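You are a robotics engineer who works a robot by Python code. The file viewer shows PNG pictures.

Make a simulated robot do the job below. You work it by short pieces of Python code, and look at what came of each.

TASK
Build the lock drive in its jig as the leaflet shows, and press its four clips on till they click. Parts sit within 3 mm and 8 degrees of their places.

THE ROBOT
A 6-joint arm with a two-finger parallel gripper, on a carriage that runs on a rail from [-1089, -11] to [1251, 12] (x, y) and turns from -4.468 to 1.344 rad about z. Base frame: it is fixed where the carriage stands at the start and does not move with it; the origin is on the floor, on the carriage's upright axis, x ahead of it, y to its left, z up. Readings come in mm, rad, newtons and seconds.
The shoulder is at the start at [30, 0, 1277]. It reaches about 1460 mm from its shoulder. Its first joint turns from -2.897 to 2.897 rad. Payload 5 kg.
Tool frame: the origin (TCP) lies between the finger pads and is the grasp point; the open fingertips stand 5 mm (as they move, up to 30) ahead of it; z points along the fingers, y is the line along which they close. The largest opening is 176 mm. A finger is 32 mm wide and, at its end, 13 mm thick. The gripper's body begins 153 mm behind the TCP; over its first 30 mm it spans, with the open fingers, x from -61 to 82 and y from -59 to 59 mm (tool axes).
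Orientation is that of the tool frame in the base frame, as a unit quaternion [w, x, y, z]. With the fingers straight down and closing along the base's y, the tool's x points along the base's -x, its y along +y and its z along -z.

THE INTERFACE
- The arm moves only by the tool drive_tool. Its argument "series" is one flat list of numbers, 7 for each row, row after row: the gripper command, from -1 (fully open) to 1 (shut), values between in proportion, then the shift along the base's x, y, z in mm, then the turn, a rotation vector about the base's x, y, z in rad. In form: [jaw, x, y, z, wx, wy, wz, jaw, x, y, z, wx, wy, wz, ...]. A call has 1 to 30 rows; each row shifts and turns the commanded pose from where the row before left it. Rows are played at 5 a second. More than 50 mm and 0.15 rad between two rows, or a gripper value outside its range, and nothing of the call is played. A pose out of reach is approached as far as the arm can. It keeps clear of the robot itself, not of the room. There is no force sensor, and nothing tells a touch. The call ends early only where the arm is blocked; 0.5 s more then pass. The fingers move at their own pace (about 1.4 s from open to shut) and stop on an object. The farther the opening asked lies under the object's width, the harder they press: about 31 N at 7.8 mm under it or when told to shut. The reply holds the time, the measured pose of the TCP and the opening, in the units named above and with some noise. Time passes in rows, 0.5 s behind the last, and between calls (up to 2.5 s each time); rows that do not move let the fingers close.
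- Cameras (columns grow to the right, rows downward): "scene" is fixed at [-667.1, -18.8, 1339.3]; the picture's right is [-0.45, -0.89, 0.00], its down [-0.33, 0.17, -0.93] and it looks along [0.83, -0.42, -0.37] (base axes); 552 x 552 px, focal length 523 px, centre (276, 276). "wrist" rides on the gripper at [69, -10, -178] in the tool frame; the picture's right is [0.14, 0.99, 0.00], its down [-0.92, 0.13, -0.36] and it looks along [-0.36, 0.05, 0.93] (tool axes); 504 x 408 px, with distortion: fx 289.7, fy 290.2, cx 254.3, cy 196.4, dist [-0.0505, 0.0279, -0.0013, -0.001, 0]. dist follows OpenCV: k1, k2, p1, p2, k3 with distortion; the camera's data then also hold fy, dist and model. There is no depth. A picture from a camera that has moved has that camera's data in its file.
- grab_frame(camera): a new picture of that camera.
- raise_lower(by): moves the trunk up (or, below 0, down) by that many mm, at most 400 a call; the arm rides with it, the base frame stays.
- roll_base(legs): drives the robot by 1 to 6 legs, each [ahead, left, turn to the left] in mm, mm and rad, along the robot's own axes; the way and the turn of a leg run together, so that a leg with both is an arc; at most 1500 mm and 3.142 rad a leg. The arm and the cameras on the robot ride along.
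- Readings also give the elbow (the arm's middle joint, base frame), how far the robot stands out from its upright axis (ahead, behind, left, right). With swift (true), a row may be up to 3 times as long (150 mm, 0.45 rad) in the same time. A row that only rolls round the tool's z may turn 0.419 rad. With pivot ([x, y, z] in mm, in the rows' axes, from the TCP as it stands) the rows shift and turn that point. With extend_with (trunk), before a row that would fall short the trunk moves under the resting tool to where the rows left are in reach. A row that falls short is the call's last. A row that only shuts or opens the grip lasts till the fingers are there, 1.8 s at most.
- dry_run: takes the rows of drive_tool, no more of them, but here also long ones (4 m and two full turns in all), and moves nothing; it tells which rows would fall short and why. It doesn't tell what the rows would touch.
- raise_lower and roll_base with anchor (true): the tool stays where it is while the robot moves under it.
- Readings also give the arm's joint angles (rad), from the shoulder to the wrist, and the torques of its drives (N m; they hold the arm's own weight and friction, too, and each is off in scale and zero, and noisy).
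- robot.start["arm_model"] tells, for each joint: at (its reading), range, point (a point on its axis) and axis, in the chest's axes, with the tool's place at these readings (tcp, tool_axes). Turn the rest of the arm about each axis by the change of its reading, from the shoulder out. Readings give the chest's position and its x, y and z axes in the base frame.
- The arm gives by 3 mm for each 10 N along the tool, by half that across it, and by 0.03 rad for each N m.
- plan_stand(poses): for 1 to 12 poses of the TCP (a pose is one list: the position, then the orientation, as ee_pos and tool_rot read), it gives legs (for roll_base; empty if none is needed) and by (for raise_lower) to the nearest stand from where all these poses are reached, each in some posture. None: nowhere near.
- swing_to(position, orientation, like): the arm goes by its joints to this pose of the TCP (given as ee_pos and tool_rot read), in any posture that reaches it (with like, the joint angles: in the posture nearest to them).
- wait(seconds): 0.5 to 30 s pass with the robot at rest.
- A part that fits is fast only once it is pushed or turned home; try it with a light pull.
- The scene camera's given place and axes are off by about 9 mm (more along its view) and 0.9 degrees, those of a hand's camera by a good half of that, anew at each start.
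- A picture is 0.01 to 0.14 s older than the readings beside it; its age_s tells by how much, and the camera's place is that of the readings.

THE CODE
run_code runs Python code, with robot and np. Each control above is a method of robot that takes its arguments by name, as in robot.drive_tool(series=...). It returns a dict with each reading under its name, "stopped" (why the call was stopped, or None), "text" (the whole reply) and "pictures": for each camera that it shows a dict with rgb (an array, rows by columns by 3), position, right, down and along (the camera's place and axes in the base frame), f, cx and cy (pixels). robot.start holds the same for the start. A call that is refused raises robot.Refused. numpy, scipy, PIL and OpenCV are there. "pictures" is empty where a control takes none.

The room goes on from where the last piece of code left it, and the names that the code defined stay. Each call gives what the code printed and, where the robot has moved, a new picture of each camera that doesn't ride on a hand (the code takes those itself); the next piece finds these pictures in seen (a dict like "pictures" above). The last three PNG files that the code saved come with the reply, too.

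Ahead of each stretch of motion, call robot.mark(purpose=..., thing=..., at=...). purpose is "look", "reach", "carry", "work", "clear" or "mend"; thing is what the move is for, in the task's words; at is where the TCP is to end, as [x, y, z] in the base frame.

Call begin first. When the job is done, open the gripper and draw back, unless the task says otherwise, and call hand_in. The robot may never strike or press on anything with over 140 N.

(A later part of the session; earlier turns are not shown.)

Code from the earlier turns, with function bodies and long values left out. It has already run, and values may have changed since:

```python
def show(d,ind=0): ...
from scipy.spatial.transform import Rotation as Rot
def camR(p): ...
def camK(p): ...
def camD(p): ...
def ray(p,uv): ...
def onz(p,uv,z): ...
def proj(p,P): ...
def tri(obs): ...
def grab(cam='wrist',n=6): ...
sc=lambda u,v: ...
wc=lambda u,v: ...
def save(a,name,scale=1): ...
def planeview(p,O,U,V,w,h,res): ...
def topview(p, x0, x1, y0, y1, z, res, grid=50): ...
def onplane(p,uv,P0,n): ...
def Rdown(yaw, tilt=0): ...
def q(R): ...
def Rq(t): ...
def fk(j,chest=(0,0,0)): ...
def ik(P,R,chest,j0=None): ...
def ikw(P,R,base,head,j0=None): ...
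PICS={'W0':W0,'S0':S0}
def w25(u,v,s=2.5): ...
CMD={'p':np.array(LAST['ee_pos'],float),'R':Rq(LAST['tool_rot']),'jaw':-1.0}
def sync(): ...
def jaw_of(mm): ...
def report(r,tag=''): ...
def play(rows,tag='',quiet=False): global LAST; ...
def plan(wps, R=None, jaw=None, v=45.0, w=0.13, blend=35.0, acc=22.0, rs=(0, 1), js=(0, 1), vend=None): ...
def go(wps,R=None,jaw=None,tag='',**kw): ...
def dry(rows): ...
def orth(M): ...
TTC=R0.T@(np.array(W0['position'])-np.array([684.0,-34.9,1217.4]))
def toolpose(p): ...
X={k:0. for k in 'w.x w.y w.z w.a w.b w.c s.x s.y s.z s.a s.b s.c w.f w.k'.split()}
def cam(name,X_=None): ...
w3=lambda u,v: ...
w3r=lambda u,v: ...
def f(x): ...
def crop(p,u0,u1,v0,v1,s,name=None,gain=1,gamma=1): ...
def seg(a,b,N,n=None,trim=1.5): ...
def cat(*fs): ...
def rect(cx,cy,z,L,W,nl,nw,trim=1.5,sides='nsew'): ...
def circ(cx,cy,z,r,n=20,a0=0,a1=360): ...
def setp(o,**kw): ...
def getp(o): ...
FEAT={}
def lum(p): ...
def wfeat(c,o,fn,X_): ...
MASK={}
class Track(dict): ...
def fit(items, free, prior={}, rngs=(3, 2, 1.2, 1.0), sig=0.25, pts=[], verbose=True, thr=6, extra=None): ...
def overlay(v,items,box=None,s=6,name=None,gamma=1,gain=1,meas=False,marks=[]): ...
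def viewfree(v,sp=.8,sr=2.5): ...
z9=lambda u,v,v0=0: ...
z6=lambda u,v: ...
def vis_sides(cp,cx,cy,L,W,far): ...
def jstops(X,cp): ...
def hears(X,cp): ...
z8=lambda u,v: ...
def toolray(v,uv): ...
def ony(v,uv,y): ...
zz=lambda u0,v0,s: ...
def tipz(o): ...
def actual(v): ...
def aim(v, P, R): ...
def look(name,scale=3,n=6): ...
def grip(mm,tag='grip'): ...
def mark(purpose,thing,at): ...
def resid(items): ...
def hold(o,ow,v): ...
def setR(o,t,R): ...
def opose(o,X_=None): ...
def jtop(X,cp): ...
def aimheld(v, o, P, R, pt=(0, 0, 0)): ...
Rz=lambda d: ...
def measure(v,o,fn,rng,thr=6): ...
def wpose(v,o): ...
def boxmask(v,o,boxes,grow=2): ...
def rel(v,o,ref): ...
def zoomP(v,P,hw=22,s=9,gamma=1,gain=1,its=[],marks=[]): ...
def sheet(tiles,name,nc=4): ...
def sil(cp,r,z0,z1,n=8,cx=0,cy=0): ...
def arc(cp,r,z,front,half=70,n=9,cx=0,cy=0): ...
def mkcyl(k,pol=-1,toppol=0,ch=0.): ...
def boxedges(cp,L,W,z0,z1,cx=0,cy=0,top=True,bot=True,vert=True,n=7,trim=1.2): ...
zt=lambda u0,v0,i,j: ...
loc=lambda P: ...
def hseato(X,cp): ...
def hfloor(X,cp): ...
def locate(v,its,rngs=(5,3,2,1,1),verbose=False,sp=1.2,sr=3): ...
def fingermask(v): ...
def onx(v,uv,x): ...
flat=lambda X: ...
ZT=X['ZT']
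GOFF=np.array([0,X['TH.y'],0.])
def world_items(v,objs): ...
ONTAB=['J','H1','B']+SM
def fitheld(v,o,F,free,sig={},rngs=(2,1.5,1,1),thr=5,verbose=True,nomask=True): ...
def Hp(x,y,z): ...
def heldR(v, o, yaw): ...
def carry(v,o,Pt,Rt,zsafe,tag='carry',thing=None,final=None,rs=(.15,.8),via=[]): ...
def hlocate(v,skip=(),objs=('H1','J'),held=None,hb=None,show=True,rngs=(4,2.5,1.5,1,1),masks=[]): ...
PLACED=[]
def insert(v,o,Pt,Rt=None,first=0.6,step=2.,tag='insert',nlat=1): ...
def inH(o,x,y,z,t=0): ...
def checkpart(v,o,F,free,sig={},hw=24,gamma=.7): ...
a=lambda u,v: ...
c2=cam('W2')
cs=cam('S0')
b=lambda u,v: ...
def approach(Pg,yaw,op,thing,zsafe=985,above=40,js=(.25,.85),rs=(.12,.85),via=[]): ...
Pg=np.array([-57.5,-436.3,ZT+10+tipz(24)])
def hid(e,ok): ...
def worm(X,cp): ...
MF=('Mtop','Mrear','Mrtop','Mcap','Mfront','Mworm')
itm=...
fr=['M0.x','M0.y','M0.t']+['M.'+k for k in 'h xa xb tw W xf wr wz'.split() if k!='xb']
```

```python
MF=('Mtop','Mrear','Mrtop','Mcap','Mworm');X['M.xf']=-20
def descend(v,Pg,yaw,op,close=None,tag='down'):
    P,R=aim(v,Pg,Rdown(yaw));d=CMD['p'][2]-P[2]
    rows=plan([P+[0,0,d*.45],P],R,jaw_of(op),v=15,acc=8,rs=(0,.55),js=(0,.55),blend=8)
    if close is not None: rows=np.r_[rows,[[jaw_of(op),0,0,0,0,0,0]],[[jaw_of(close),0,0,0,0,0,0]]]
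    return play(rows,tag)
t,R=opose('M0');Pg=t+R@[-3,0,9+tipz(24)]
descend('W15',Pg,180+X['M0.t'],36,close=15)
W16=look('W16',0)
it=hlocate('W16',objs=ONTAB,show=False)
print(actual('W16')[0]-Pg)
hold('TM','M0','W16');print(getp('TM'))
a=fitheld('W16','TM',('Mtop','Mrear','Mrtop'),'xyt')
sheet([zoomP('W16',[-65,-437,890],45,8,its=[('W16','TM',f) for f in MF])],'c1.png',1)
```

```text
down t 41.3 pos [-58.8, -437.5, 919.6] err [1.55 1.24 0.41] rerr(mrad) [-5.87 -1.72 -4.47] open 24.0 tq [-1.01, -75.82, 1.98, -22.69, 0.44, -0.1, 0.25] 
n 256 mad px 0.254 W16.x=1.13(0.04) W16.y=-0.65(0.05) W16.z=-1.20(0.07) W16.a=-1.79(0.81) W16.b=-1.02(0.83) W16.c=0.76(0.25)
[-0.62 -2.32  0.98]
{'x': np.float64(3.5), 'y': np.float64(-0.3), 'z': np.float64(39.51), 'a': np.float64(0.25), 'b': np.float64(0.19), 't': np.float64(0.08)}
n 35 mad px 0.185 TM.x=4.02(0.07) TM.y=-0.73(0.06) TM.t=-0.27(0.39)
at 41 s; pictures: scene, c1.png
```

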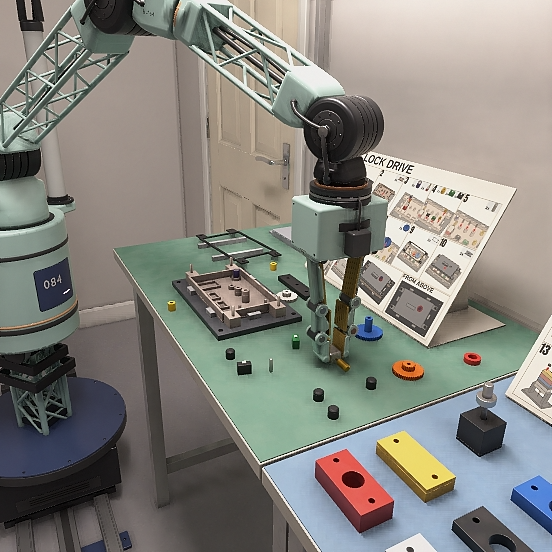

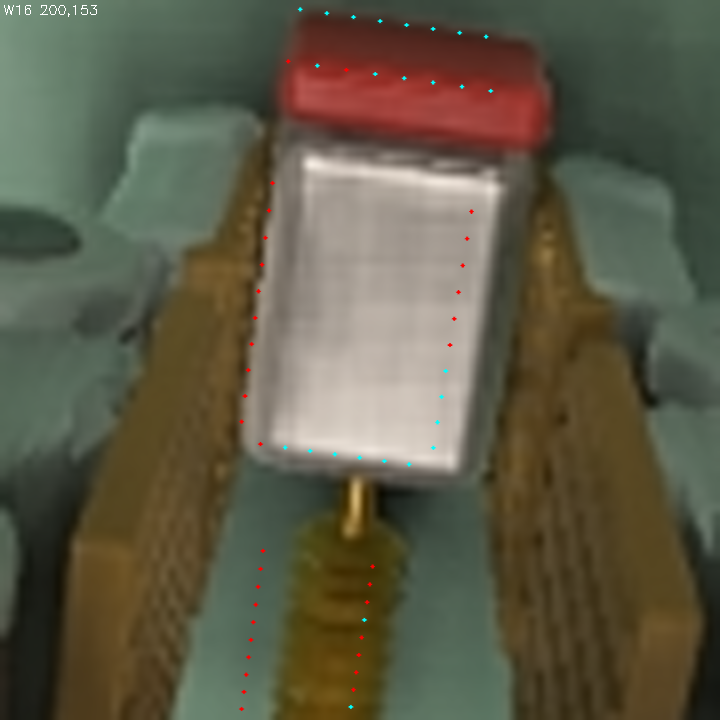

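```python
X['TM.y']=2.2;X['TM.t']=0
a=fitheld('W16','TM',('Mtop','Mrear','Mrtop','Mworm'),'xyt')
sheet([zoomP('W16',[-65,-437,890],45,8,its=[('W16','TM',f) for f in MF])],'c1.png',1)
def track(vs):
    for v in vs:
        c=cam(v);cp,cR=PICS[v]['cmd'];r=PICS[v]['r']
        print(v,cp.round(0),'vision',c['t']-cp,(Rot.from_matrix(c['Rt'])*cR.inv()).as_rotvec()*1000,'| ee',np.array(r['ee_pos'])-cp,'cam',toolpose(PICS[v])[0]-cp,'tq',r['joint torques'][:4])
track(['W%d'%i for i in range(4,17)])
```

```text
n 61 mad px 0.234 TM.x=4.01(0.06) TM.y=1.87(0.06) TM.t=0.45(0.12)
W4 [ 486. -326.  985.] vision [1.13 3.56 2.43] [-3.75  2.93 -4.28] | ee [0.1 2.4 2.3] cam [1.11 3.91 2.76] tq [0.11, -31.45, 1.97, -14.35]
W5 [ 492. -325.  906.] vision [ 2.48  3.68 -0.38] [-3.45 -1.34 -3.08] | ee [1.19 1.32 0.03] cam [ 2.95  2.83 -0.35] tq [-0.81, -36.26, 1.96, -9.69]
W6 [ 491. -325.  908.] vision [2.97 3.88 0.34] [-5.92 -1.07 -3.41] | ee [ 1.79  0.52 -1.77] cam [ 2.86  1.43 -0.08] tq [-0.62, -35.64, 1.92, -9.99]
W7 [ 213. -379.  931.] vision [ 1.33  1.86 -0.09] [-1.35  1.27  1.2 ] | ee [ 0.29 -0.84 -1.63] cam [ 1.17  2.17 -0.33] tq [-0.8, -55.68, 2.04, -18.02]
W8 [ 215. -377.  916.] vision [1.25 1.65 3.41] [1.33 1.36 0.38] | ee [ 0.67 -1.02  2.01] cam [2.04 0.51 3.91] tq [1.6, -49.29, 2.05, -14.26]
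W9 [  26. -477.  962.] vision [2.21 2.07 0.19] [-1.69 -6.17  1.41] | ee [ 1.16  0.41 -1.71] cam [2.42 2.32 0.86] tq [-0.63, -69.16, 1.95, -22.28]
W10 [  23. -479.  922.] vision [3.2  1.99 0.17] [-0.12 -0.21 -3.91] | ee [ 0.81 -0.19 -0.29] cam [2.33 1.77 0.27] tq [-0.75, -71.23, 1.7, -21.22]
W11 [  23. -479.  922.] vision [3.2  2.   0.37] [-0.58  0.18 -4.01] | ee [ 0.81 -0.19 -0.19] cam [2.42 1.74 0.38] tq [-0.71, -71.05, 1.96, -21.4]
W12 [ 285. -417.  947.] vision [ 3.33  3.04 -1.28] [-3.57  0.1  -1.66] | ee [ 1.25  1.81 -1.07] cam [ 2.09  2.96 -2.31] tq [-1.19, -51.31, 1.88, -16.95]
W13 [ 285. -418.  942.] vision [ 3.1   3.46 -0.11] [-2.9  -0.27 -1.62] | ee [ 2.04  1.56 -1.01] cam [ 2.84  2.64 -0.06] tq [-0.23, -51.21, 1.79, -16.3]
W14 [ 285. -418.  941.] vision [2.58 3.01 0.3 ] [-3.35 -0.07 -1.6 ] | ee [ 0.99 -0.34 -0.61] cam [ 2.06  3.43 -0.45] tq [-1.04, -50.5, 1.87, -16.61]
W15 [ -58. -434.  955.] vision [ 2.83  4.92 -1.  ] [-1.88  0.31 -5.14] | ee [ 3.2  2.6 -0.9] cam [2.39 3.87 0.1 ] tq [-0.62, -74.81, 1.74, -22.98]
W16 [ -60. -439.  919.] vision [ 2.21  2.6  -0.02] [-6.28 -2.99 -6.55] | ee [1.55 1.24 0.41] cam [1.08 3.25 1.18] tq [-1.01, -75.82, 1.98, -22.69]
at 41 s; pictures: c1.png
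```

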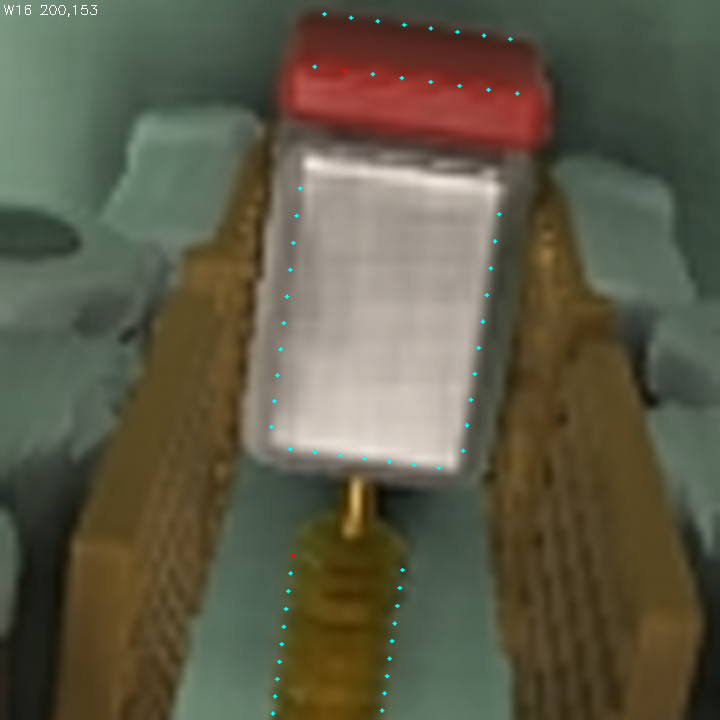

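```python
BIAS=np.array([2.5,2.8,0.])
carry('W16','TM',Hp(59,30,-7),Rz(X['H1.t']+90),948,thing='motor',final=-9)
W17a=look('W17a',0,n=3)
LAST=robot.wait(seconds=1.0)
W17=look('W17',0)
MBOX=[(-20,20,-12,12,0,20),(-53,-20,-5.5,5.5,5,16.5)]
a=fitheld('W17','TM',('Mtop','Mrear','Mrtop','Mworm'),'xyt')
for v in('W17a','W17'):
    it=hlocate(v,held='TM',hb=MBOX,objs=('H1','J','B','Y1','Y2'));print(rel(v,'TM','H1'))
track(['W17a','W17'])
sheet([zoomP('W17',wpose('W17','TM')[0]+[0,0,10],45,12,its=[('W17','TM',f) for f in MF]+[('W17','H1','Hseat')],gamma=.7)],'c1.png',1)
```

```text
carry t 46.3 pos [271.0, -354.7, 944.8] err [ 1.52 -1.15  1.19] rerr(mrad) [ 2.53 -1.87  0.21] open 24.0 tq [-0.04, -50.21, 1.81, -16.27, 0.44, -0.03, 0.25] 
n 50 mad px 0.204 TM.x=4.17(0.07) TM.y=2.04(0.06) TM.t=0.34(0.11)
n 836 mad px 0.188 W17a.x=-0.94(0.03) W17a.y=-1.39(0.02) W17a.z=-0.07(0.05) W17a.a=0.90(0.32) W17a.b=-2.30(0.35) W17a.c=-0.06(0.14)
(array([56.07, 27.43, -5.3 ]), array([-0.03,  0.13, 90.08]))
n 832 mad px 0.182 W17.x=-0.80(0.03) W17.y=-1.02(0.02) W17.z=0.06(0.05) W17.a=0.99(0.32) W17.b=-2.25(0.35) W17.c=0.02(0.14)
(array([56.3 , 28.1 , -4.86]), array([-0.04,  0.11, 90.08]))
W17a [ 269. -354.  944.] vision [-0.81 -0.1   1.68] [ 1.18 -5.12 -3.35] | ee [ 1.52 -1.15  1.19] cam [0.13 1.29 1.76] tq [-0.04, -50.21, 1.81, -16.27]
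W17 [ 269. -354.  944.] vision [-0.6   0.57  2.12] [ 1.25 -5.51 -3.38] | ee [ 1.62 -0.75  1.49] cam [0.2  1.59 2.06] tq [-0.76, -49.78, 2.2, -16.38]
at 47 s; pictures: scene, o1.png, c1.png
```

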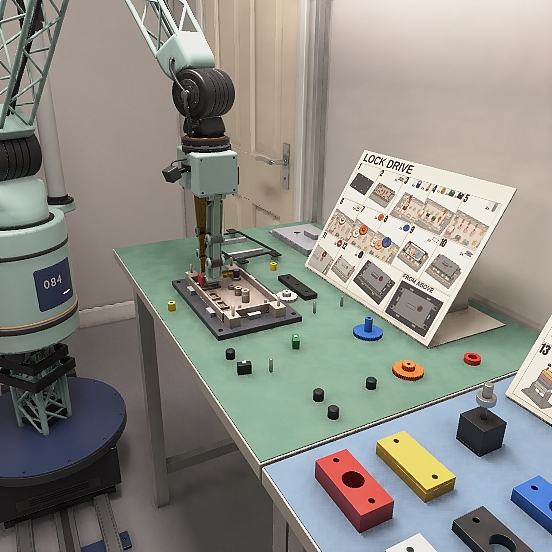

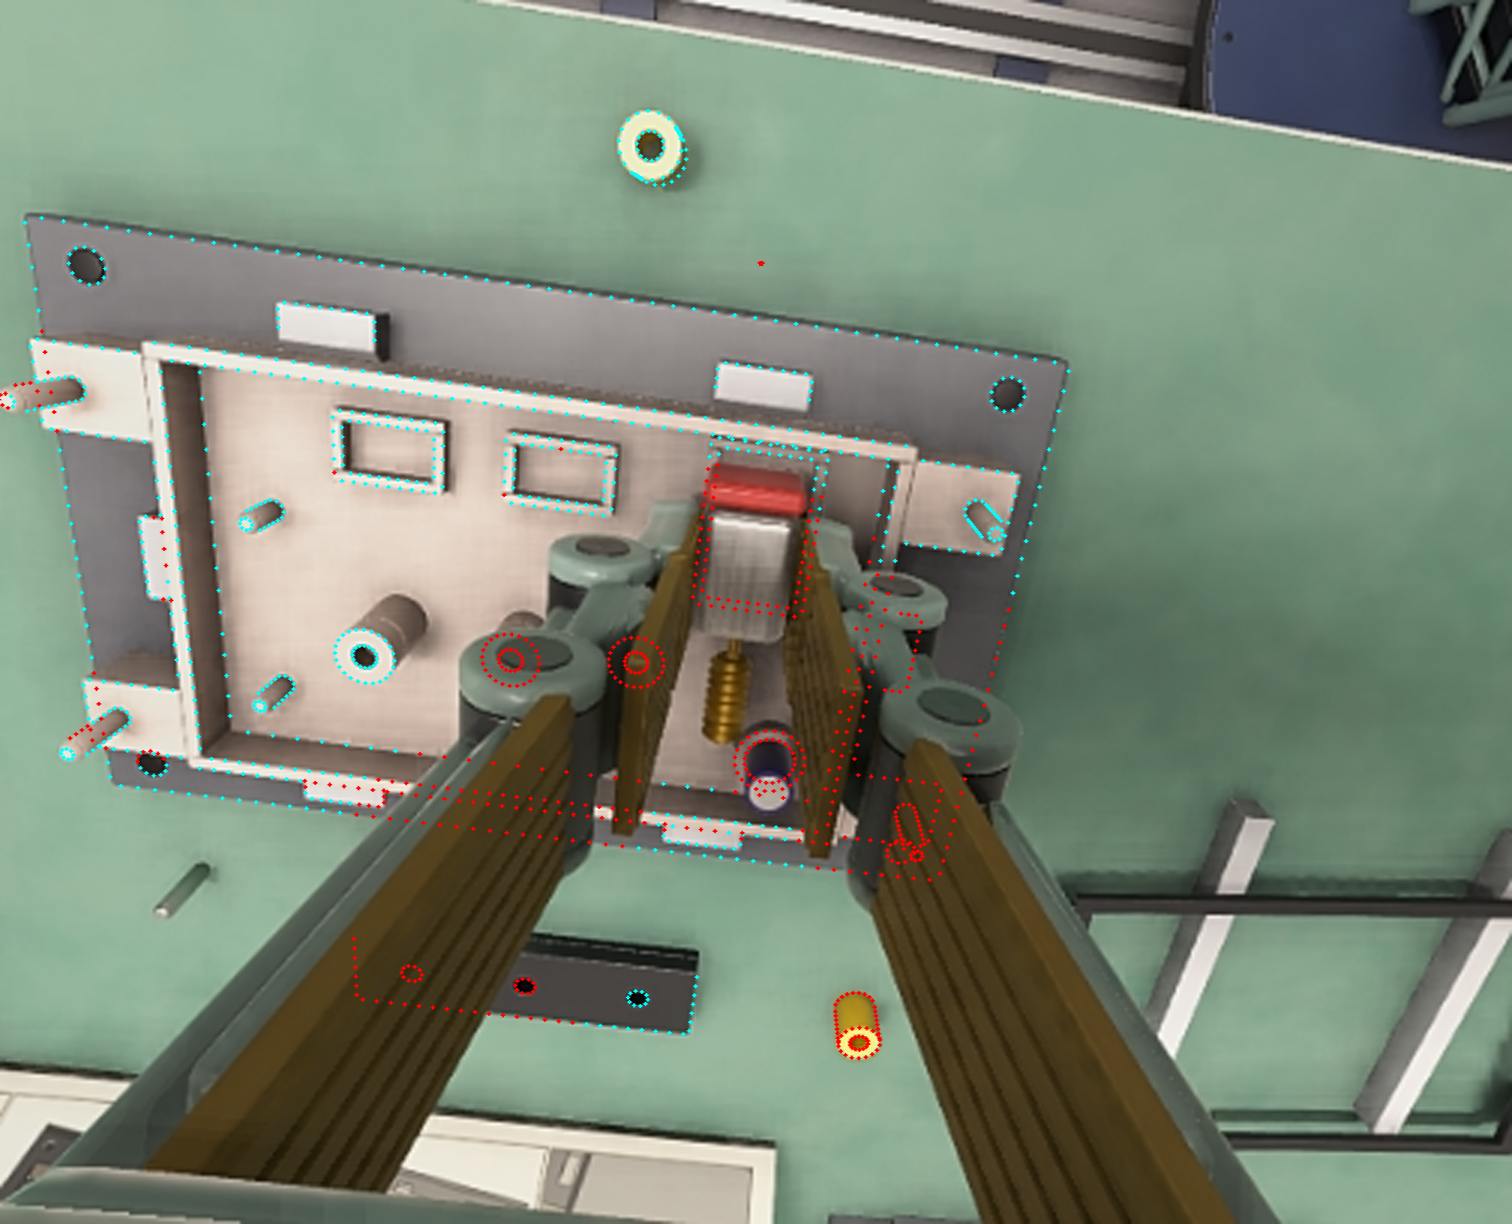

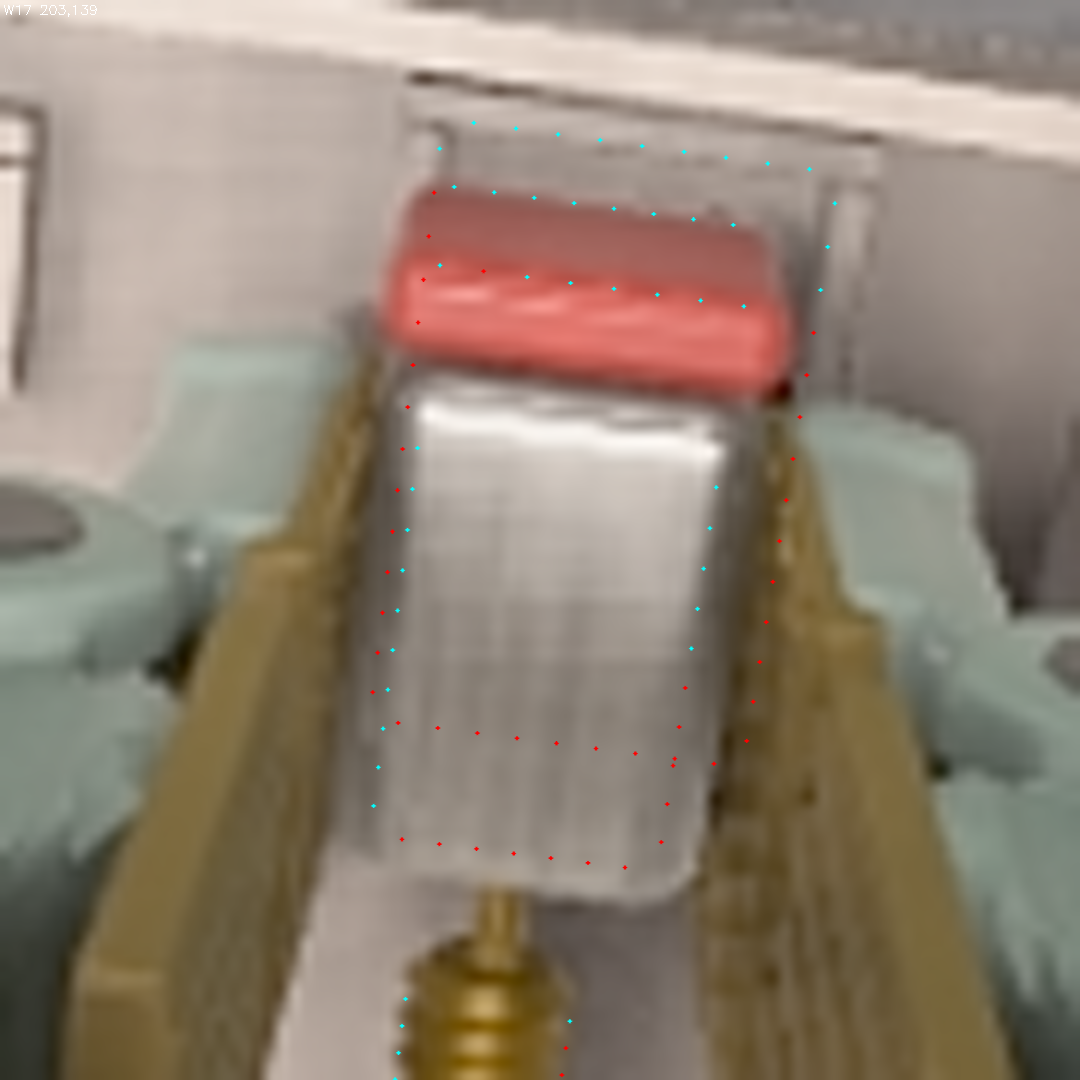

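```python
TTC=TTC-GOFF
for o in('TM','TC','TH'): X[o+'.y']-=GOFF[1]
GOFF=np.zeros(3);BIAS=np.array([2.1,.3,.5])
def settle_look(name,scale=0):
    return look(name,scale)
W18=look('W18',0)
a=fitheld('W18','TM',('Mtop','Mrear','Mrtop','Mworm'),'xyt')
it=hlocate('W18',held='TM',hb=MBOX,objs=('H1','J','B','Y1'),show=False);print(rel('W18','TM','H1'))
insert('W18','TM',Hp(59,30,-16.3),Rz(X['H1.t']+90),first=2.5,step=2.2,nlat=2)
LAST=robot.wait(seconds=.5)
W19=look('W19',0)
a=fitheld('W19','TM',('Mtop','Mrear','Mrtop','Mworm'),'xyt')
it=hlocate('W19',held='TM',hb=MBOX,objs=('H1','J','B','Y1'),show=False);print(rel('W19','TM','H1'))
track(['W18','W19'])
sheet([zoomP('W19',wpose('W19','TM')[0]+[0,0,10],45,12,its=[('W19','TM',f) for f in MF]+[('W19','H1','Hseat')],gamma=.7)],'c1.png',1)
```

```text
n 50 mad px 0.206 TM.x=4.17(0.07) TM.y=-0.15(0.06) TM.t=0.34(0.11)
n 833 mad px 0.183 W18.x=-0.80(0.03) W18.y=-1.02(0.02) W18.z=0.06(0.05) W18.a=0.99(0.32) W18.b=-2.24(0.35) W18.c=0.02(0.14)
(array([56.31, 28.1 , -4.86]), array([-0.04,  0.11, 90.07]))
shift [  2.64   1.86 -11.44] turn [ 1.73 -0.79 -1.28]
insert t 49.0 pos [272.2, -351.4, 934.6] err [0.08 0.29 2.43] rerr(mrad) [-0.63  0.33  1.49] open 24.0 tq [-0.92, -45.5, 1.69, -12.57, 0.49, 0.69, 0.24] 
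n 55 mad px 0.227 TM.x=3.71(0.06) TM.y=-0.12(0.06) TM.t=0.20(0.11)
n 789 mad px 0.215 W19.x=-0.44(0.02) W19.y=-0.65(0.02) W19.z=-0.82(0.05) W19.a=-0.38(0.32) W19.b=-1.95(0.33) W19.c=1.54(0.14)
(array([ 59.13,  29.84, -15.21]), array([ 0.04,  0.1 , 89.98]))
W18 [ 269. -354.  944.] vision [1.6  0.58 2.13] [ 1.25 -5.5  -3.39] | ee [ 1.62 -0.75  1.49] cam [2.4  1.6  2.06] tq [-0.76, -49.78, 2.2, -16.38]
W19 [ 272. -352.  932.] vision [1.77 0.91 3.22] [ 0.57 -3.87 -1.39] | ee [0.18 0.29 2.33] cam [2.21 1.56 4.04] tq [-1.32, -45.77, 1.78, -12.6]
at 50 s; pictures: scene, c1.png
```

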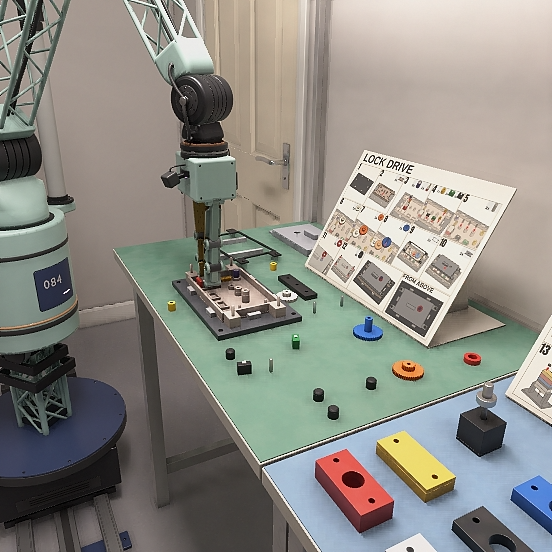

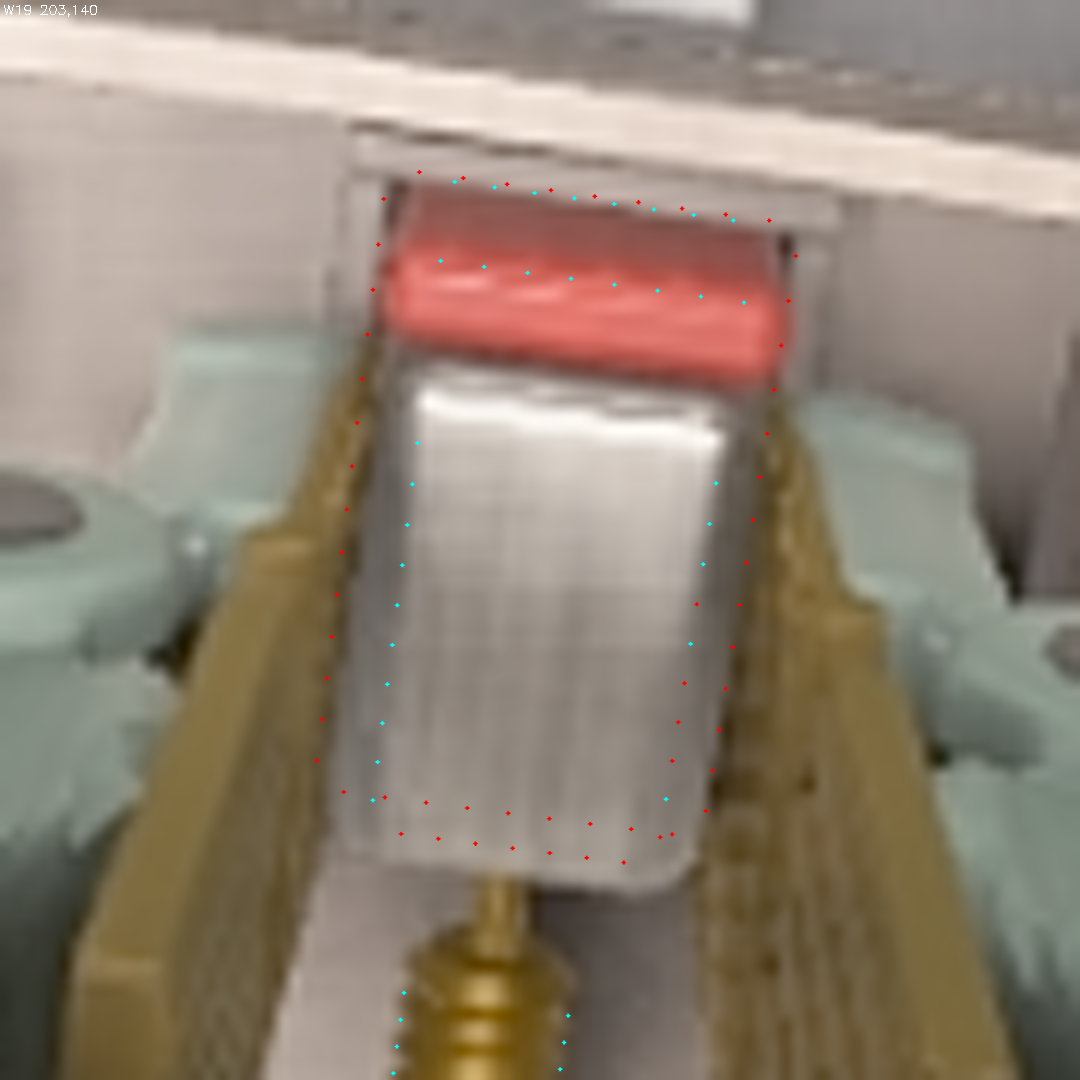

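```python
def approach(Pg,yaw,op,thing,zsafe=985,above=22,js=(.25,.85),rs=(.12,.85),via=[]):
    R=Rdown(yaw);Pp=np.array(Pg,float)+[0,0,above]-BIAS;p0=CMD['p'];zs=max(zsafe,Pp[2]+12)
    mark('reach',thing,Pg)
    go([[p0[0],p0[1],zs]]+[[a,b,zs] for a,b in via]+[[Pp[0],Pp[1],zs],Pp],R,jaw_of(op),'above '+thing,blend=24,js=js,rs=rs,acc=16)
def release(mm,thing,dz=0.):
    mark('clear',thing,CMD['p']+[0,0,40]);return play([[jaw_of(mm),0,0,dz,0,0,0]] if dz==0 else [[CMD['jaw'],0,0,dz,0,0,0],[jaw_of(mm),0,0,0,0,0,0]],'release')
release(30,'motor',dz=.8)
inH('M1',59,30,-15.8,90);PLACED.append(('M1',MBOX))
Pg=np.array([X['Y1.x'],X['Y1.y'],ZT+10.8+tipz(15)])
approach(Pg,270,30,'yellow bush',zsafe=975)
```

```text
release t 50.2 pos [273.9, -351.1, 932.5] err [ 1.78  0.59 -0.47] rerr(mrad) [ 0.79 -1.08  1.49] open 30.1 tq [-0.39, -49.69, 1.85, -16.22, 0.42, 0.09, 0.26] 
above yellow bush t 52.1 pos [231.5, -256.4, 940.0] err [-0.87  1.36 -0.95] rerr(mrad) [-0.   -5.66  0.  ] open 30.1 tq [-1.8, -48.5, 1.92, -16.14, 0.44, 0.05, 0.26]
at 52 s; pictures: scene
```

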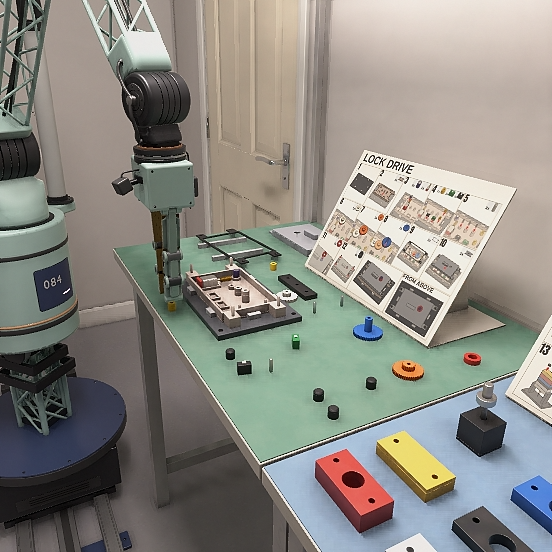

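```python
def relook(name,**kw):
    global LAST
    p=look(name,0);return p
relook('W20')
it=hlocate('W20',objs=ONTAB)
print(actual('W20')[0]-Pg);track(['W20'])
```

```text
n 425 mad px 0.166 W20.x=-1.41(0.04) W20.y=-0.06(0.04) W20.z=1.00(0.09) W20.a=1.29(0.49) W20.b=-1.94(0.35) W20.c=-0.85(0.24)
[-2.    1.7  22.03]
W20 [ 232. -258.  941.] vision [0.1  2.   0.53] [ 0.83 -7.05 -2.66] | ee [-0.87  1.36 -0.95] cam [ 1.52  2.06 -0.47] tq [-1.8, -48.5, 1.92, -16.14]
at 52 s; pictures: o1.png
```

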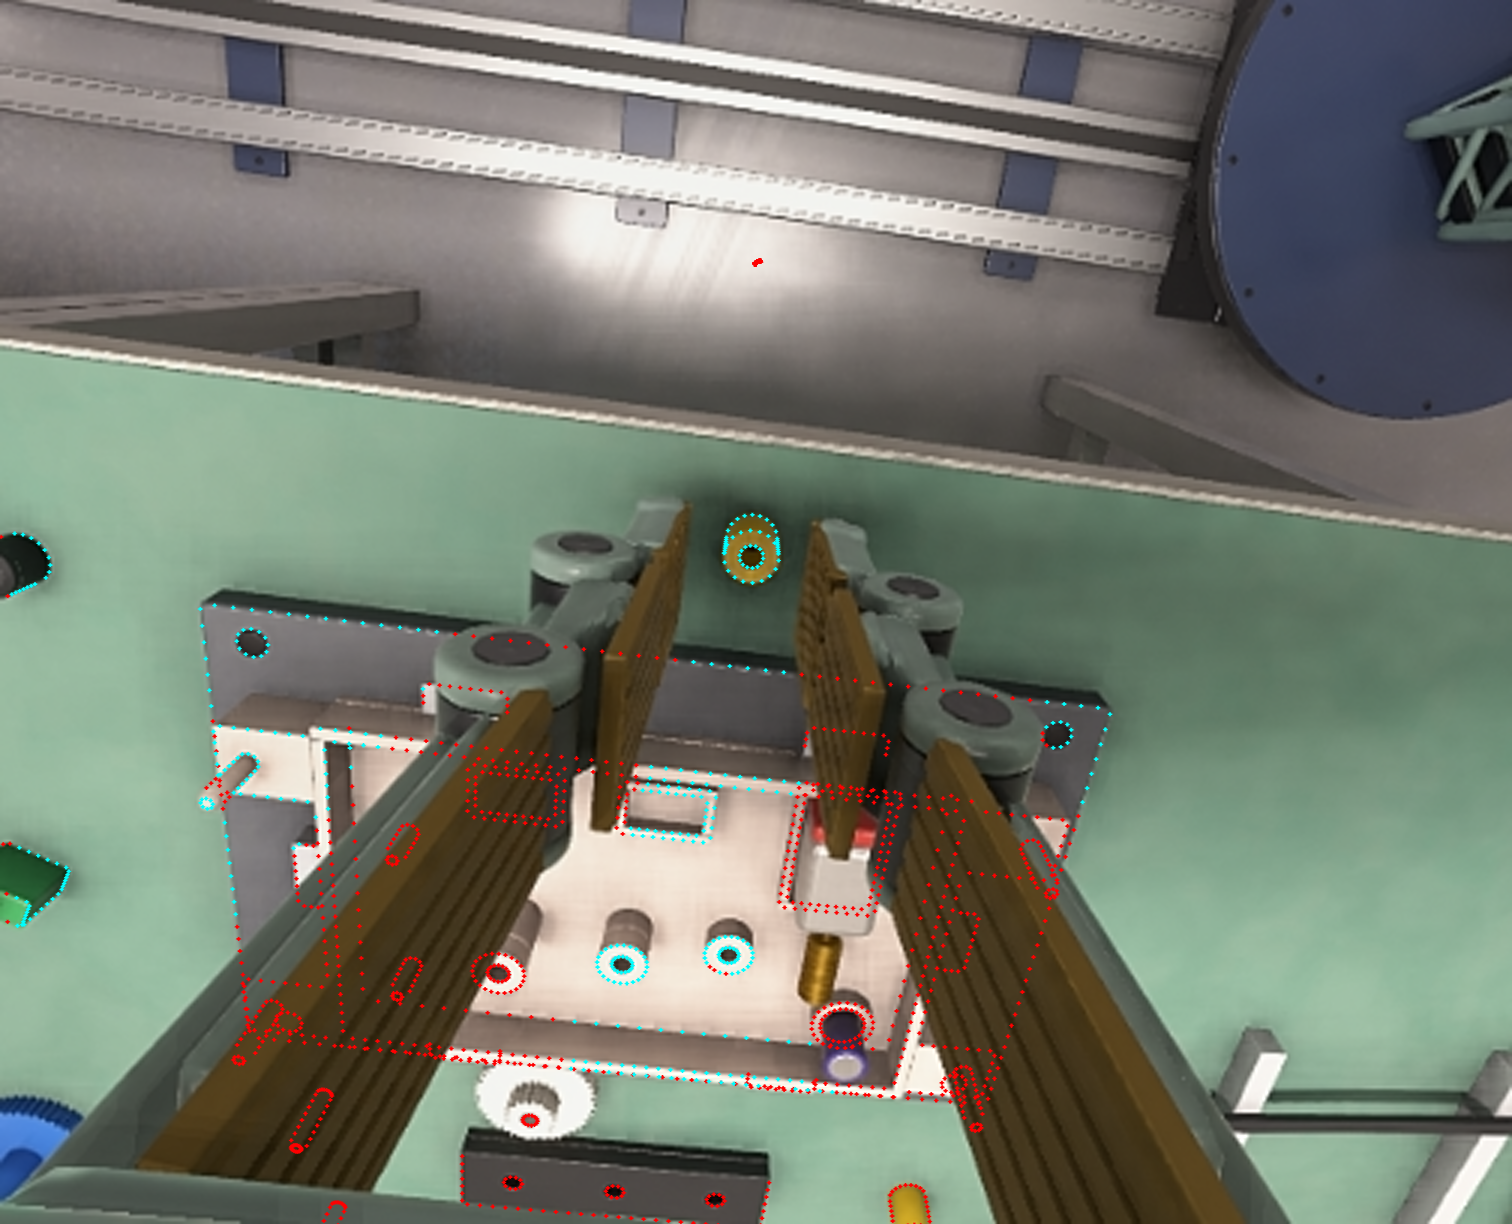

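```python
descend('W20',Pg,270,25,close=6)
W21=look('W21',0)
ONTAB.remove('Y1')
it=hlocate('W21',objs=ONTAB,show=False);print(actual('W21')[0]-Pg)
hold('TY','Y1','W21');print(getp('TY'));X['TY.y']=0
a=fitheld('W21','TY',('Ytop','Yhole','Ybot'),'xy')
sheet([a,zoomP('W21',wpose('W21','TY')[0]+[0,0,10],24,14,gamma=.7)],'c1.png',2);track(['W21'])
```

```text
down t 53.6 pos [233.8, -259.4, 918.0] err [-0.57  0.06 -0.92] rerr(mrad) [-2.01 -1.39 -2.66] open 14.8 tq [-0.36, -49.54, 1.89, -15.23, 0.49, 0.0, 0.23] 
n 339 mad px 0.229 W21.x=-0.61(0.06) W21.y=-0.29(0.05) W21.z=0.15(0.08) W21.a=1.24(0.49) W21.b=-0.93(0.45) W21.c=-2.08(0.38)
[ 0.16 -1.1  -0.94]
{'x': np.float64(1.17), 'y': np.float64(0.01), 'z': np.float64(38.89), 'a': np.float64(-0.26), 'b': np.float64(-0.11), 't': np.float64(-89.79)}
n 35 mad px 0.187 TY.x=0.98(0.05) TY.y=-0.02(0.06)
W21 [ 234. -259.  919.] vision [ 0.26  0.9  -0.41] [-1.09 -2.55 -6.28] | ee [-0.57  0.06 -0.92] cam [ 0.87  1.19 -0.56] tq [-0.36, -49.54, 1.89, -15.23]
at 54 s; pictures: scene, c1.png
```

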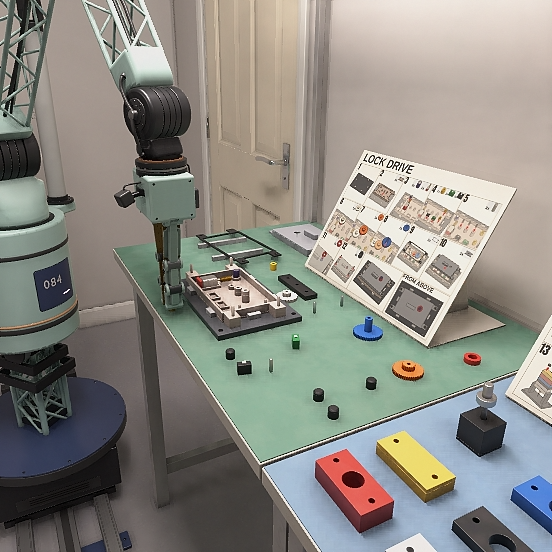

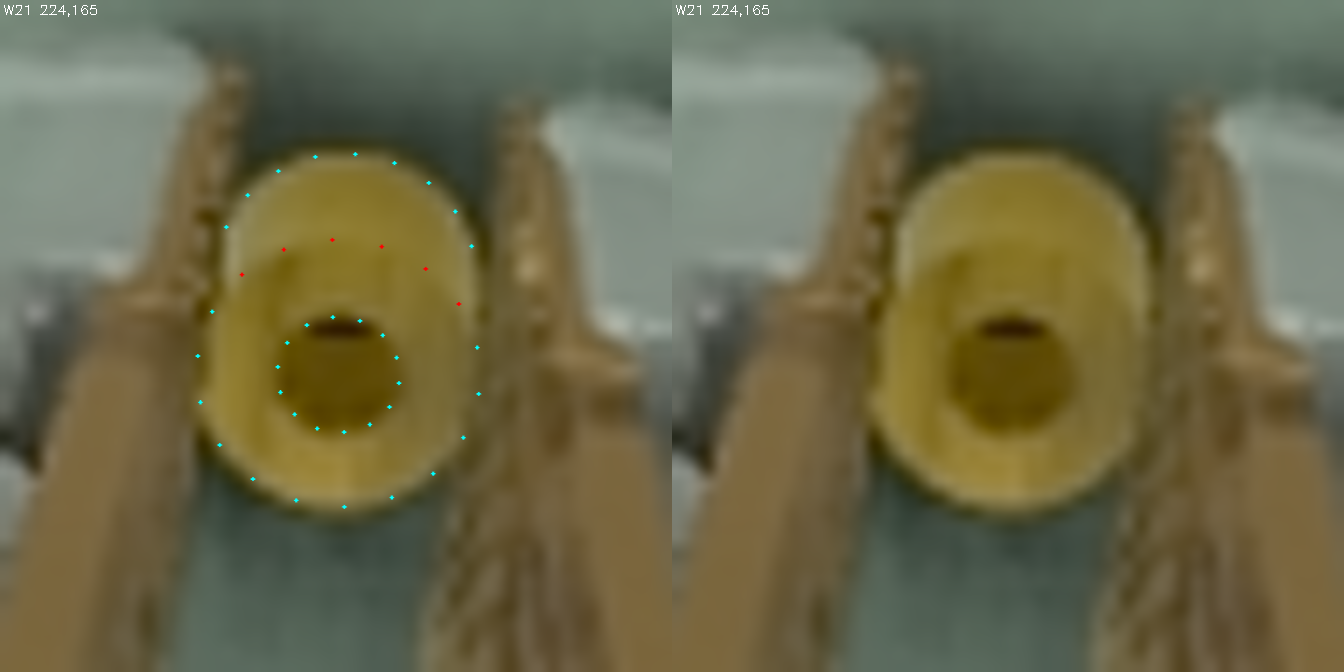

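```python
YBOX=[(-7.5,7.5,-7.5,7.5,0,16)]
def carry(v,o,Pt,Rt,zsafe,tag='carry',thing=None,final=None,rs=(.15,.8),via=[]):
    t,Ro=opose(o);Rt=Rt.as_matrix();Rtool=Rt@Ro.T;P=np.array(Pt,float)-Rtool@t-BIAS
    R=Rot.from_rotvec(RBIAS/1000).inv()*Rot.from_matrix(Rtool)
    p0=CMD['p'];zs=P[2]+zsafe-Pt[2]
    if thing: mark('carry',thing,P if final is None else P+[0,0,final])
    go([[p0[0],p0[1],zs]]+[[a,b,zs] for a,b in via]+[[P[0],P[1],zs],P],R,None,tag,blend=20,v=42,acc=14,rs=rs)
BIAS=np.array([1.8,.8,.6]);RBIAS=np.array([-1,-3,-3.])
carry('W21','TY',Hp(-74,16,1.2),heldR('W21','TY',270),942,thing='yellow bush',final=-10)
```

```text
carry t 55.6 pos [139.2, -365.0, 949.2] err [-0.07 -1.23 -1.39] rerr(mrad) [-3.34 -0.42 -2.99] open 14.8 tq [-0.39, -59.3, 2.04, -18.86, 0.45, -0.05, 0.22]
at 56 s; pictures: scene
```

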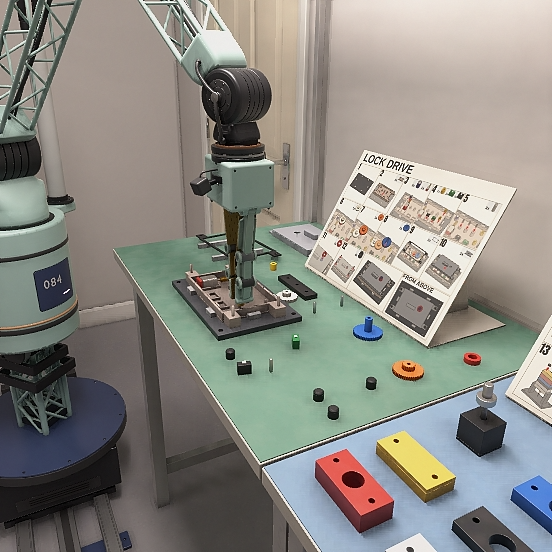

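```python
def hover(v,o,F,box,free='xy',objs=('H1','J','B'),extra_its=[],hw=24,show=True,sig={},skip=()):
    look(v,0)
    a=fitheld(v,o,F,free,sig)
    it=hlocate(v,held=o,hb=box,objs=objs,show=show,skip=skip);print('in housing',*rel(v,o,'H1'));track([v])
    keep=MASK[v];MASK[v]=keep&False
    P=wpose(v,o)[0]+[0,0,8];s=336//hw
    sheet([zoomP(v,P,hw,s,gamma=.7,its=[(v,o,f) for f in F]+[(v,)+e for e in extra_its]),zoomP(v,P,hw,s,gamma=.7)],'c1.png',2);MASK[v]=keep
    return it
it=hover('W22','TY',('Ytop','Yhole','Ybot'),YBOX,extra_its=[('H1','Hqtop')])
```

```text
n 24 mad px 0.110 TY.x=1.10(0.07) TY.y=0.08(0.09)
n 759 mad px 0.183 W22.x=-0.78(0.03) W22.y=-2.04(0.03) W22.z=0.09(0.06) W22.a=-0.34(0.39) W22.b=1.87(0.41) W22.c=1.09(0.16)
in housing [-75.2   14.7   -0.13] [-0.01  0.14 -0.47]
W22 [ 139. -364.  951.] vision [ 0.61 -0.61 -0.73] [-1.21 -0.52 -5.39] | ee [-0.07 -1.23 -1.39] cam [ 1.39  1.43 -0.82] tq [-0.39, -59.3, 2.04, -18.86]
at 56 s; pictures: o1.png, c1.png
```

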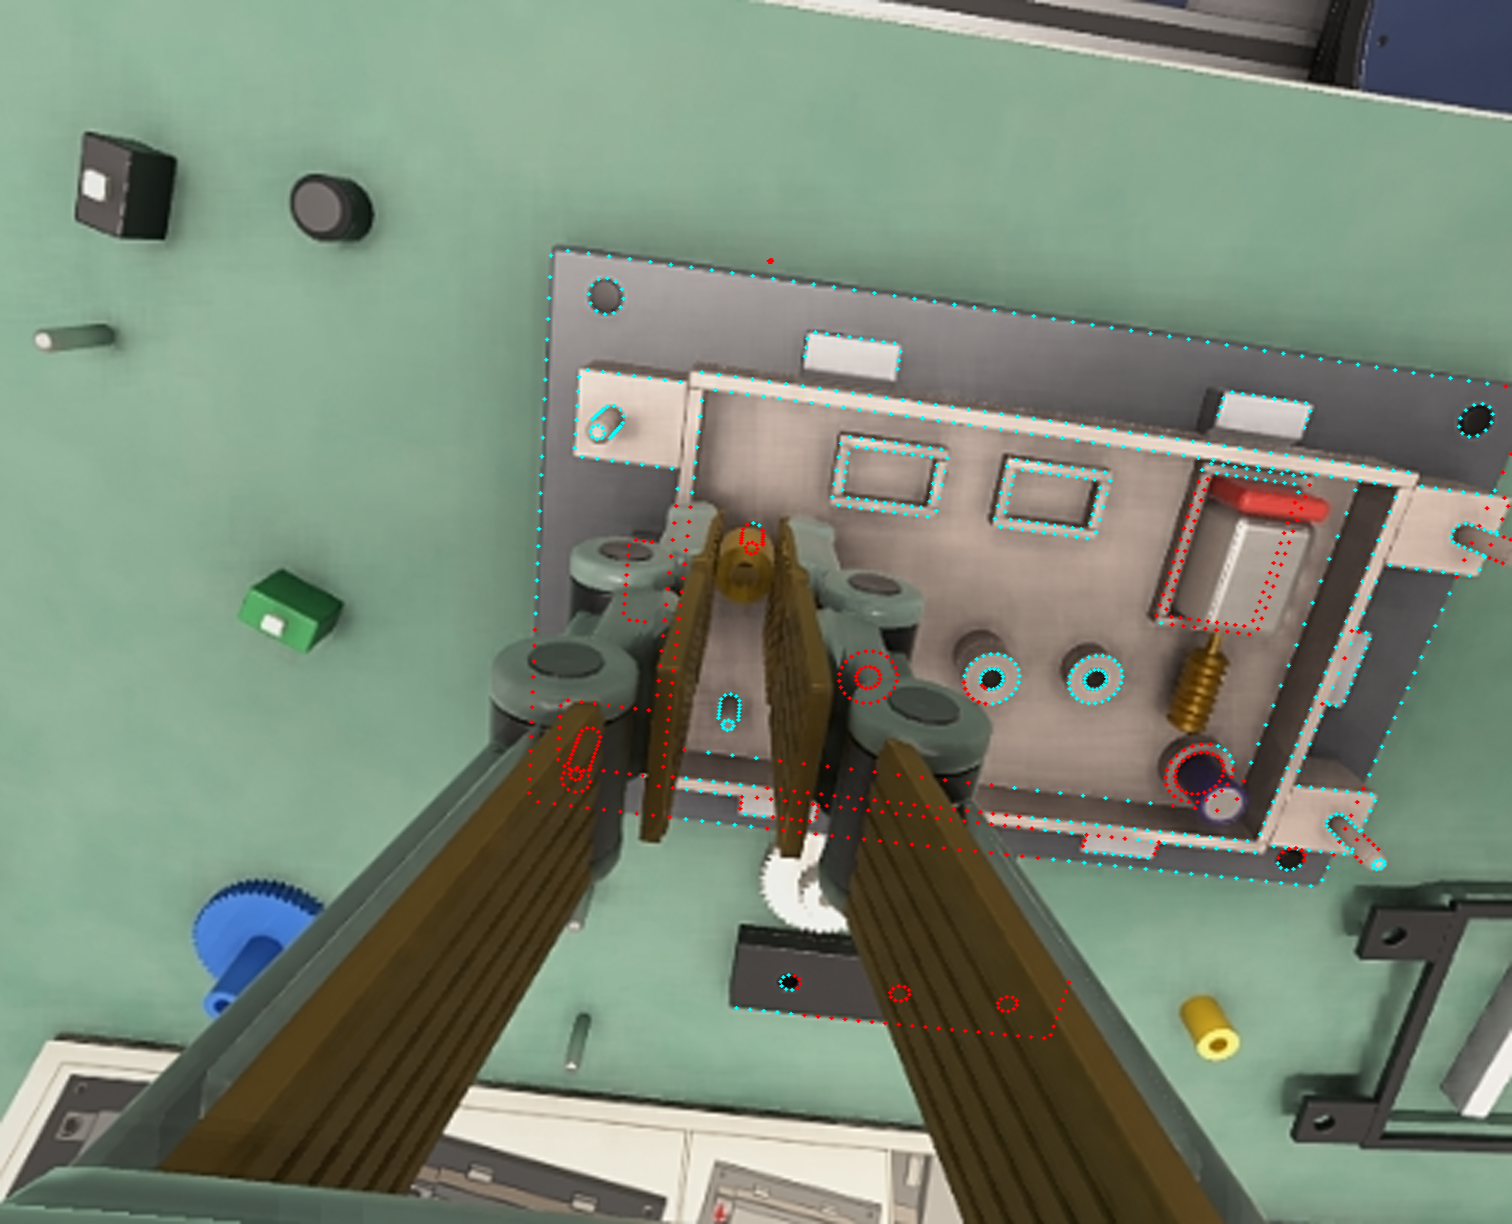

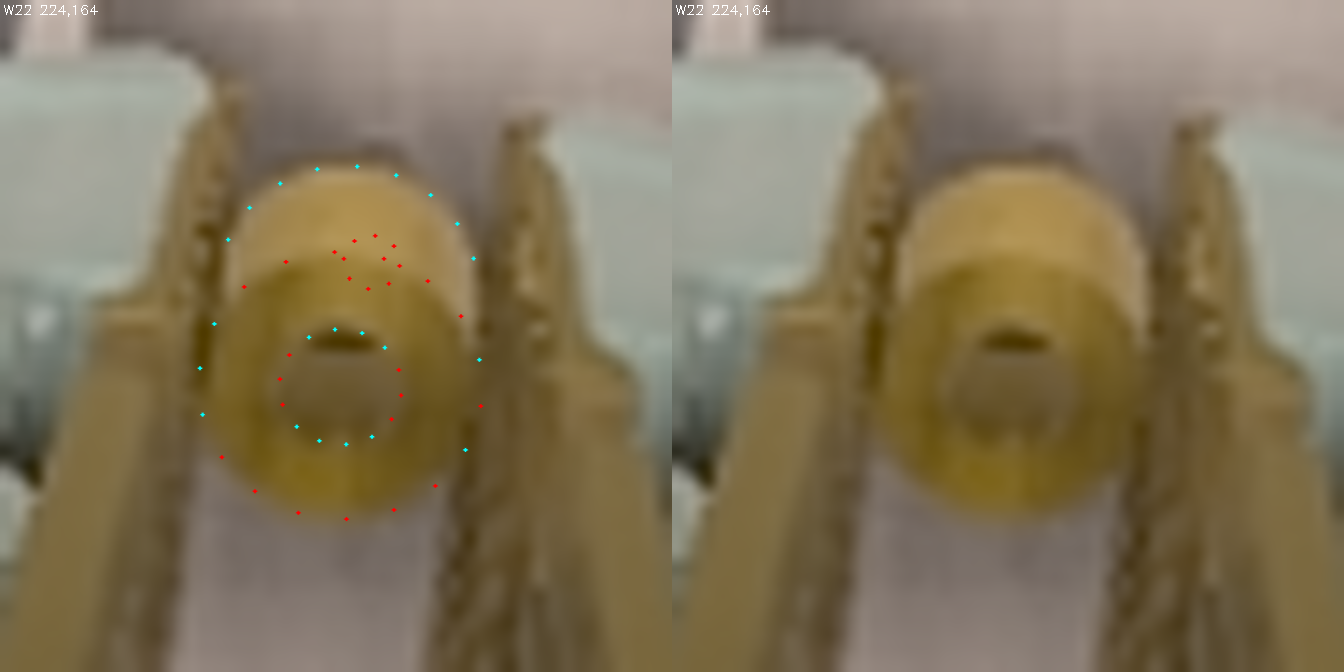

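```python
insert('W22','TY',Hp(-74,16,-8.9),first=.3,step=1.8,nlat=2)
it=hover('W23','TY',('Ytop','Yhole'),YBOX,extra_its=[('H1','Hqtop')],show=False)
```

```text
shift [ 1.19  1.31 -8.77] turn [-0. -0.  0.]
insert t 57.4 pos [140.0, -363.7, 940.7] err [-0.46 -1.23 -1.12] rerr(mrad) [-1.92 -1.84 -2.99] open 14.4 tq [0.31, -58.48, 2.08, -17.71, 0.0, 0.54, 0.3] 
n 21 mad px 0.165 TY.x=1.05(0.10) TY.y=0.00(0.10)
n 722 mad px 0.190 W23.x=0.71(0.03) W23.y=-0.43(0.02) W23.z=0.02(0.06) W23.a=0.84(0.38) W23.b=2.78(0.40) W23.c=-1.16(0.17)
in housing [-73.63  16.91  -8.25] [-0.05  0.08 -0.49]
W23 [ 140. -362.  942.] vision [ 1.    0.37 -0.07] [-1.97 -1.61 -5.62] | ee [-0.46 -1.23 -1.12] cam [ 0.29  0.8  -0.09] tq [0.31, -58.48, 2.08, -17.71]
at 57 s; pictures: scene, c1.png
```

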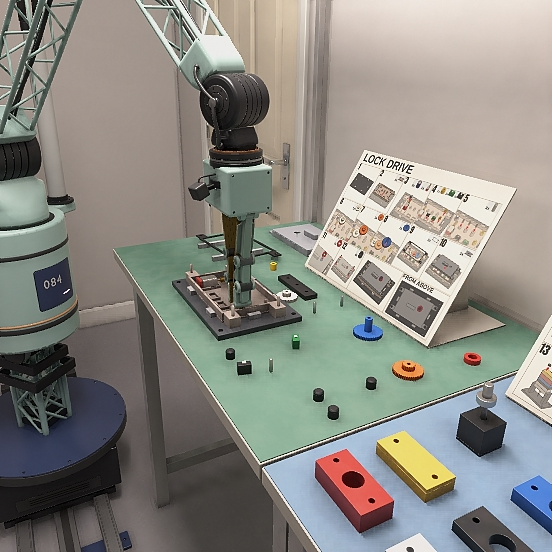

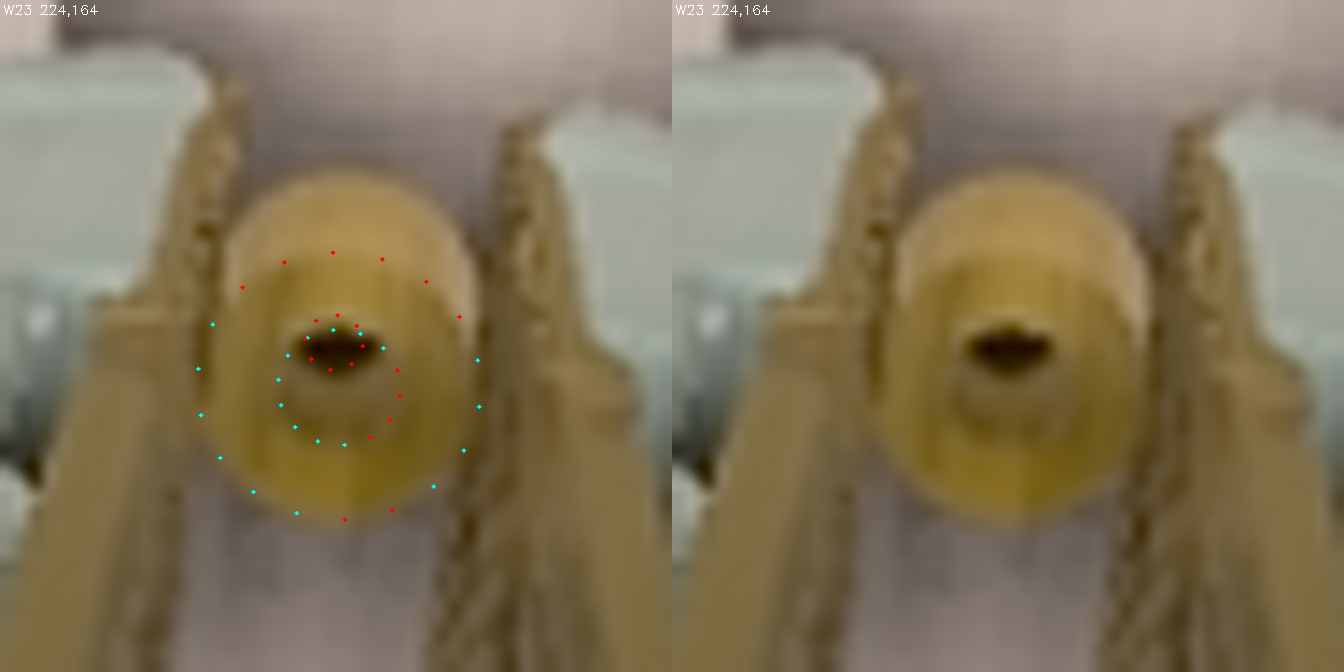

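```python
release(23,'yellow bush')
look('W24',0);it=hlocate('W24',objs=('H1','J','B'),show=False)
inH('Y3',-74,16,-16)
a=checkpart('W24','Y3',('Ytop','Yhole','Ybot'),'xyz',dict(x=.15,y=.15,z=4))
sheet([a,zoomP('W24',wpose('W24','Y3')[0]+[0,0,10],24,14,gamma=.7)],'c1.png',2)
```

```text
release t 58.2 pos [140.1, -363.7, 940.7] err [-0.36 -1.23 -1.12] rerr(mrad) [-1.92 -1.84 -1.58] open 23.0 tq [-0.97, -58.09, 1.63, -18.8, 0.41, 0.0, 0.27] 
n 722 mad px 0.242 W24.x=1.35(0.03) W24.y=-0.38(0.02) W24.z=0.66(0.06) W24.a=3.40(0.39) W24.b=5.14(0.40) W24.c=-2.62(0.17)
n 35 mad px 0.206 Y3.x=140.55(0.05) Y3.y=-362.01(0.14) Y3.z=895.16(0.45)
in housing [-74.32  16.06 -15.93] [0. 0. 0.]
at 58 s; pictures: scene, c1.png
```

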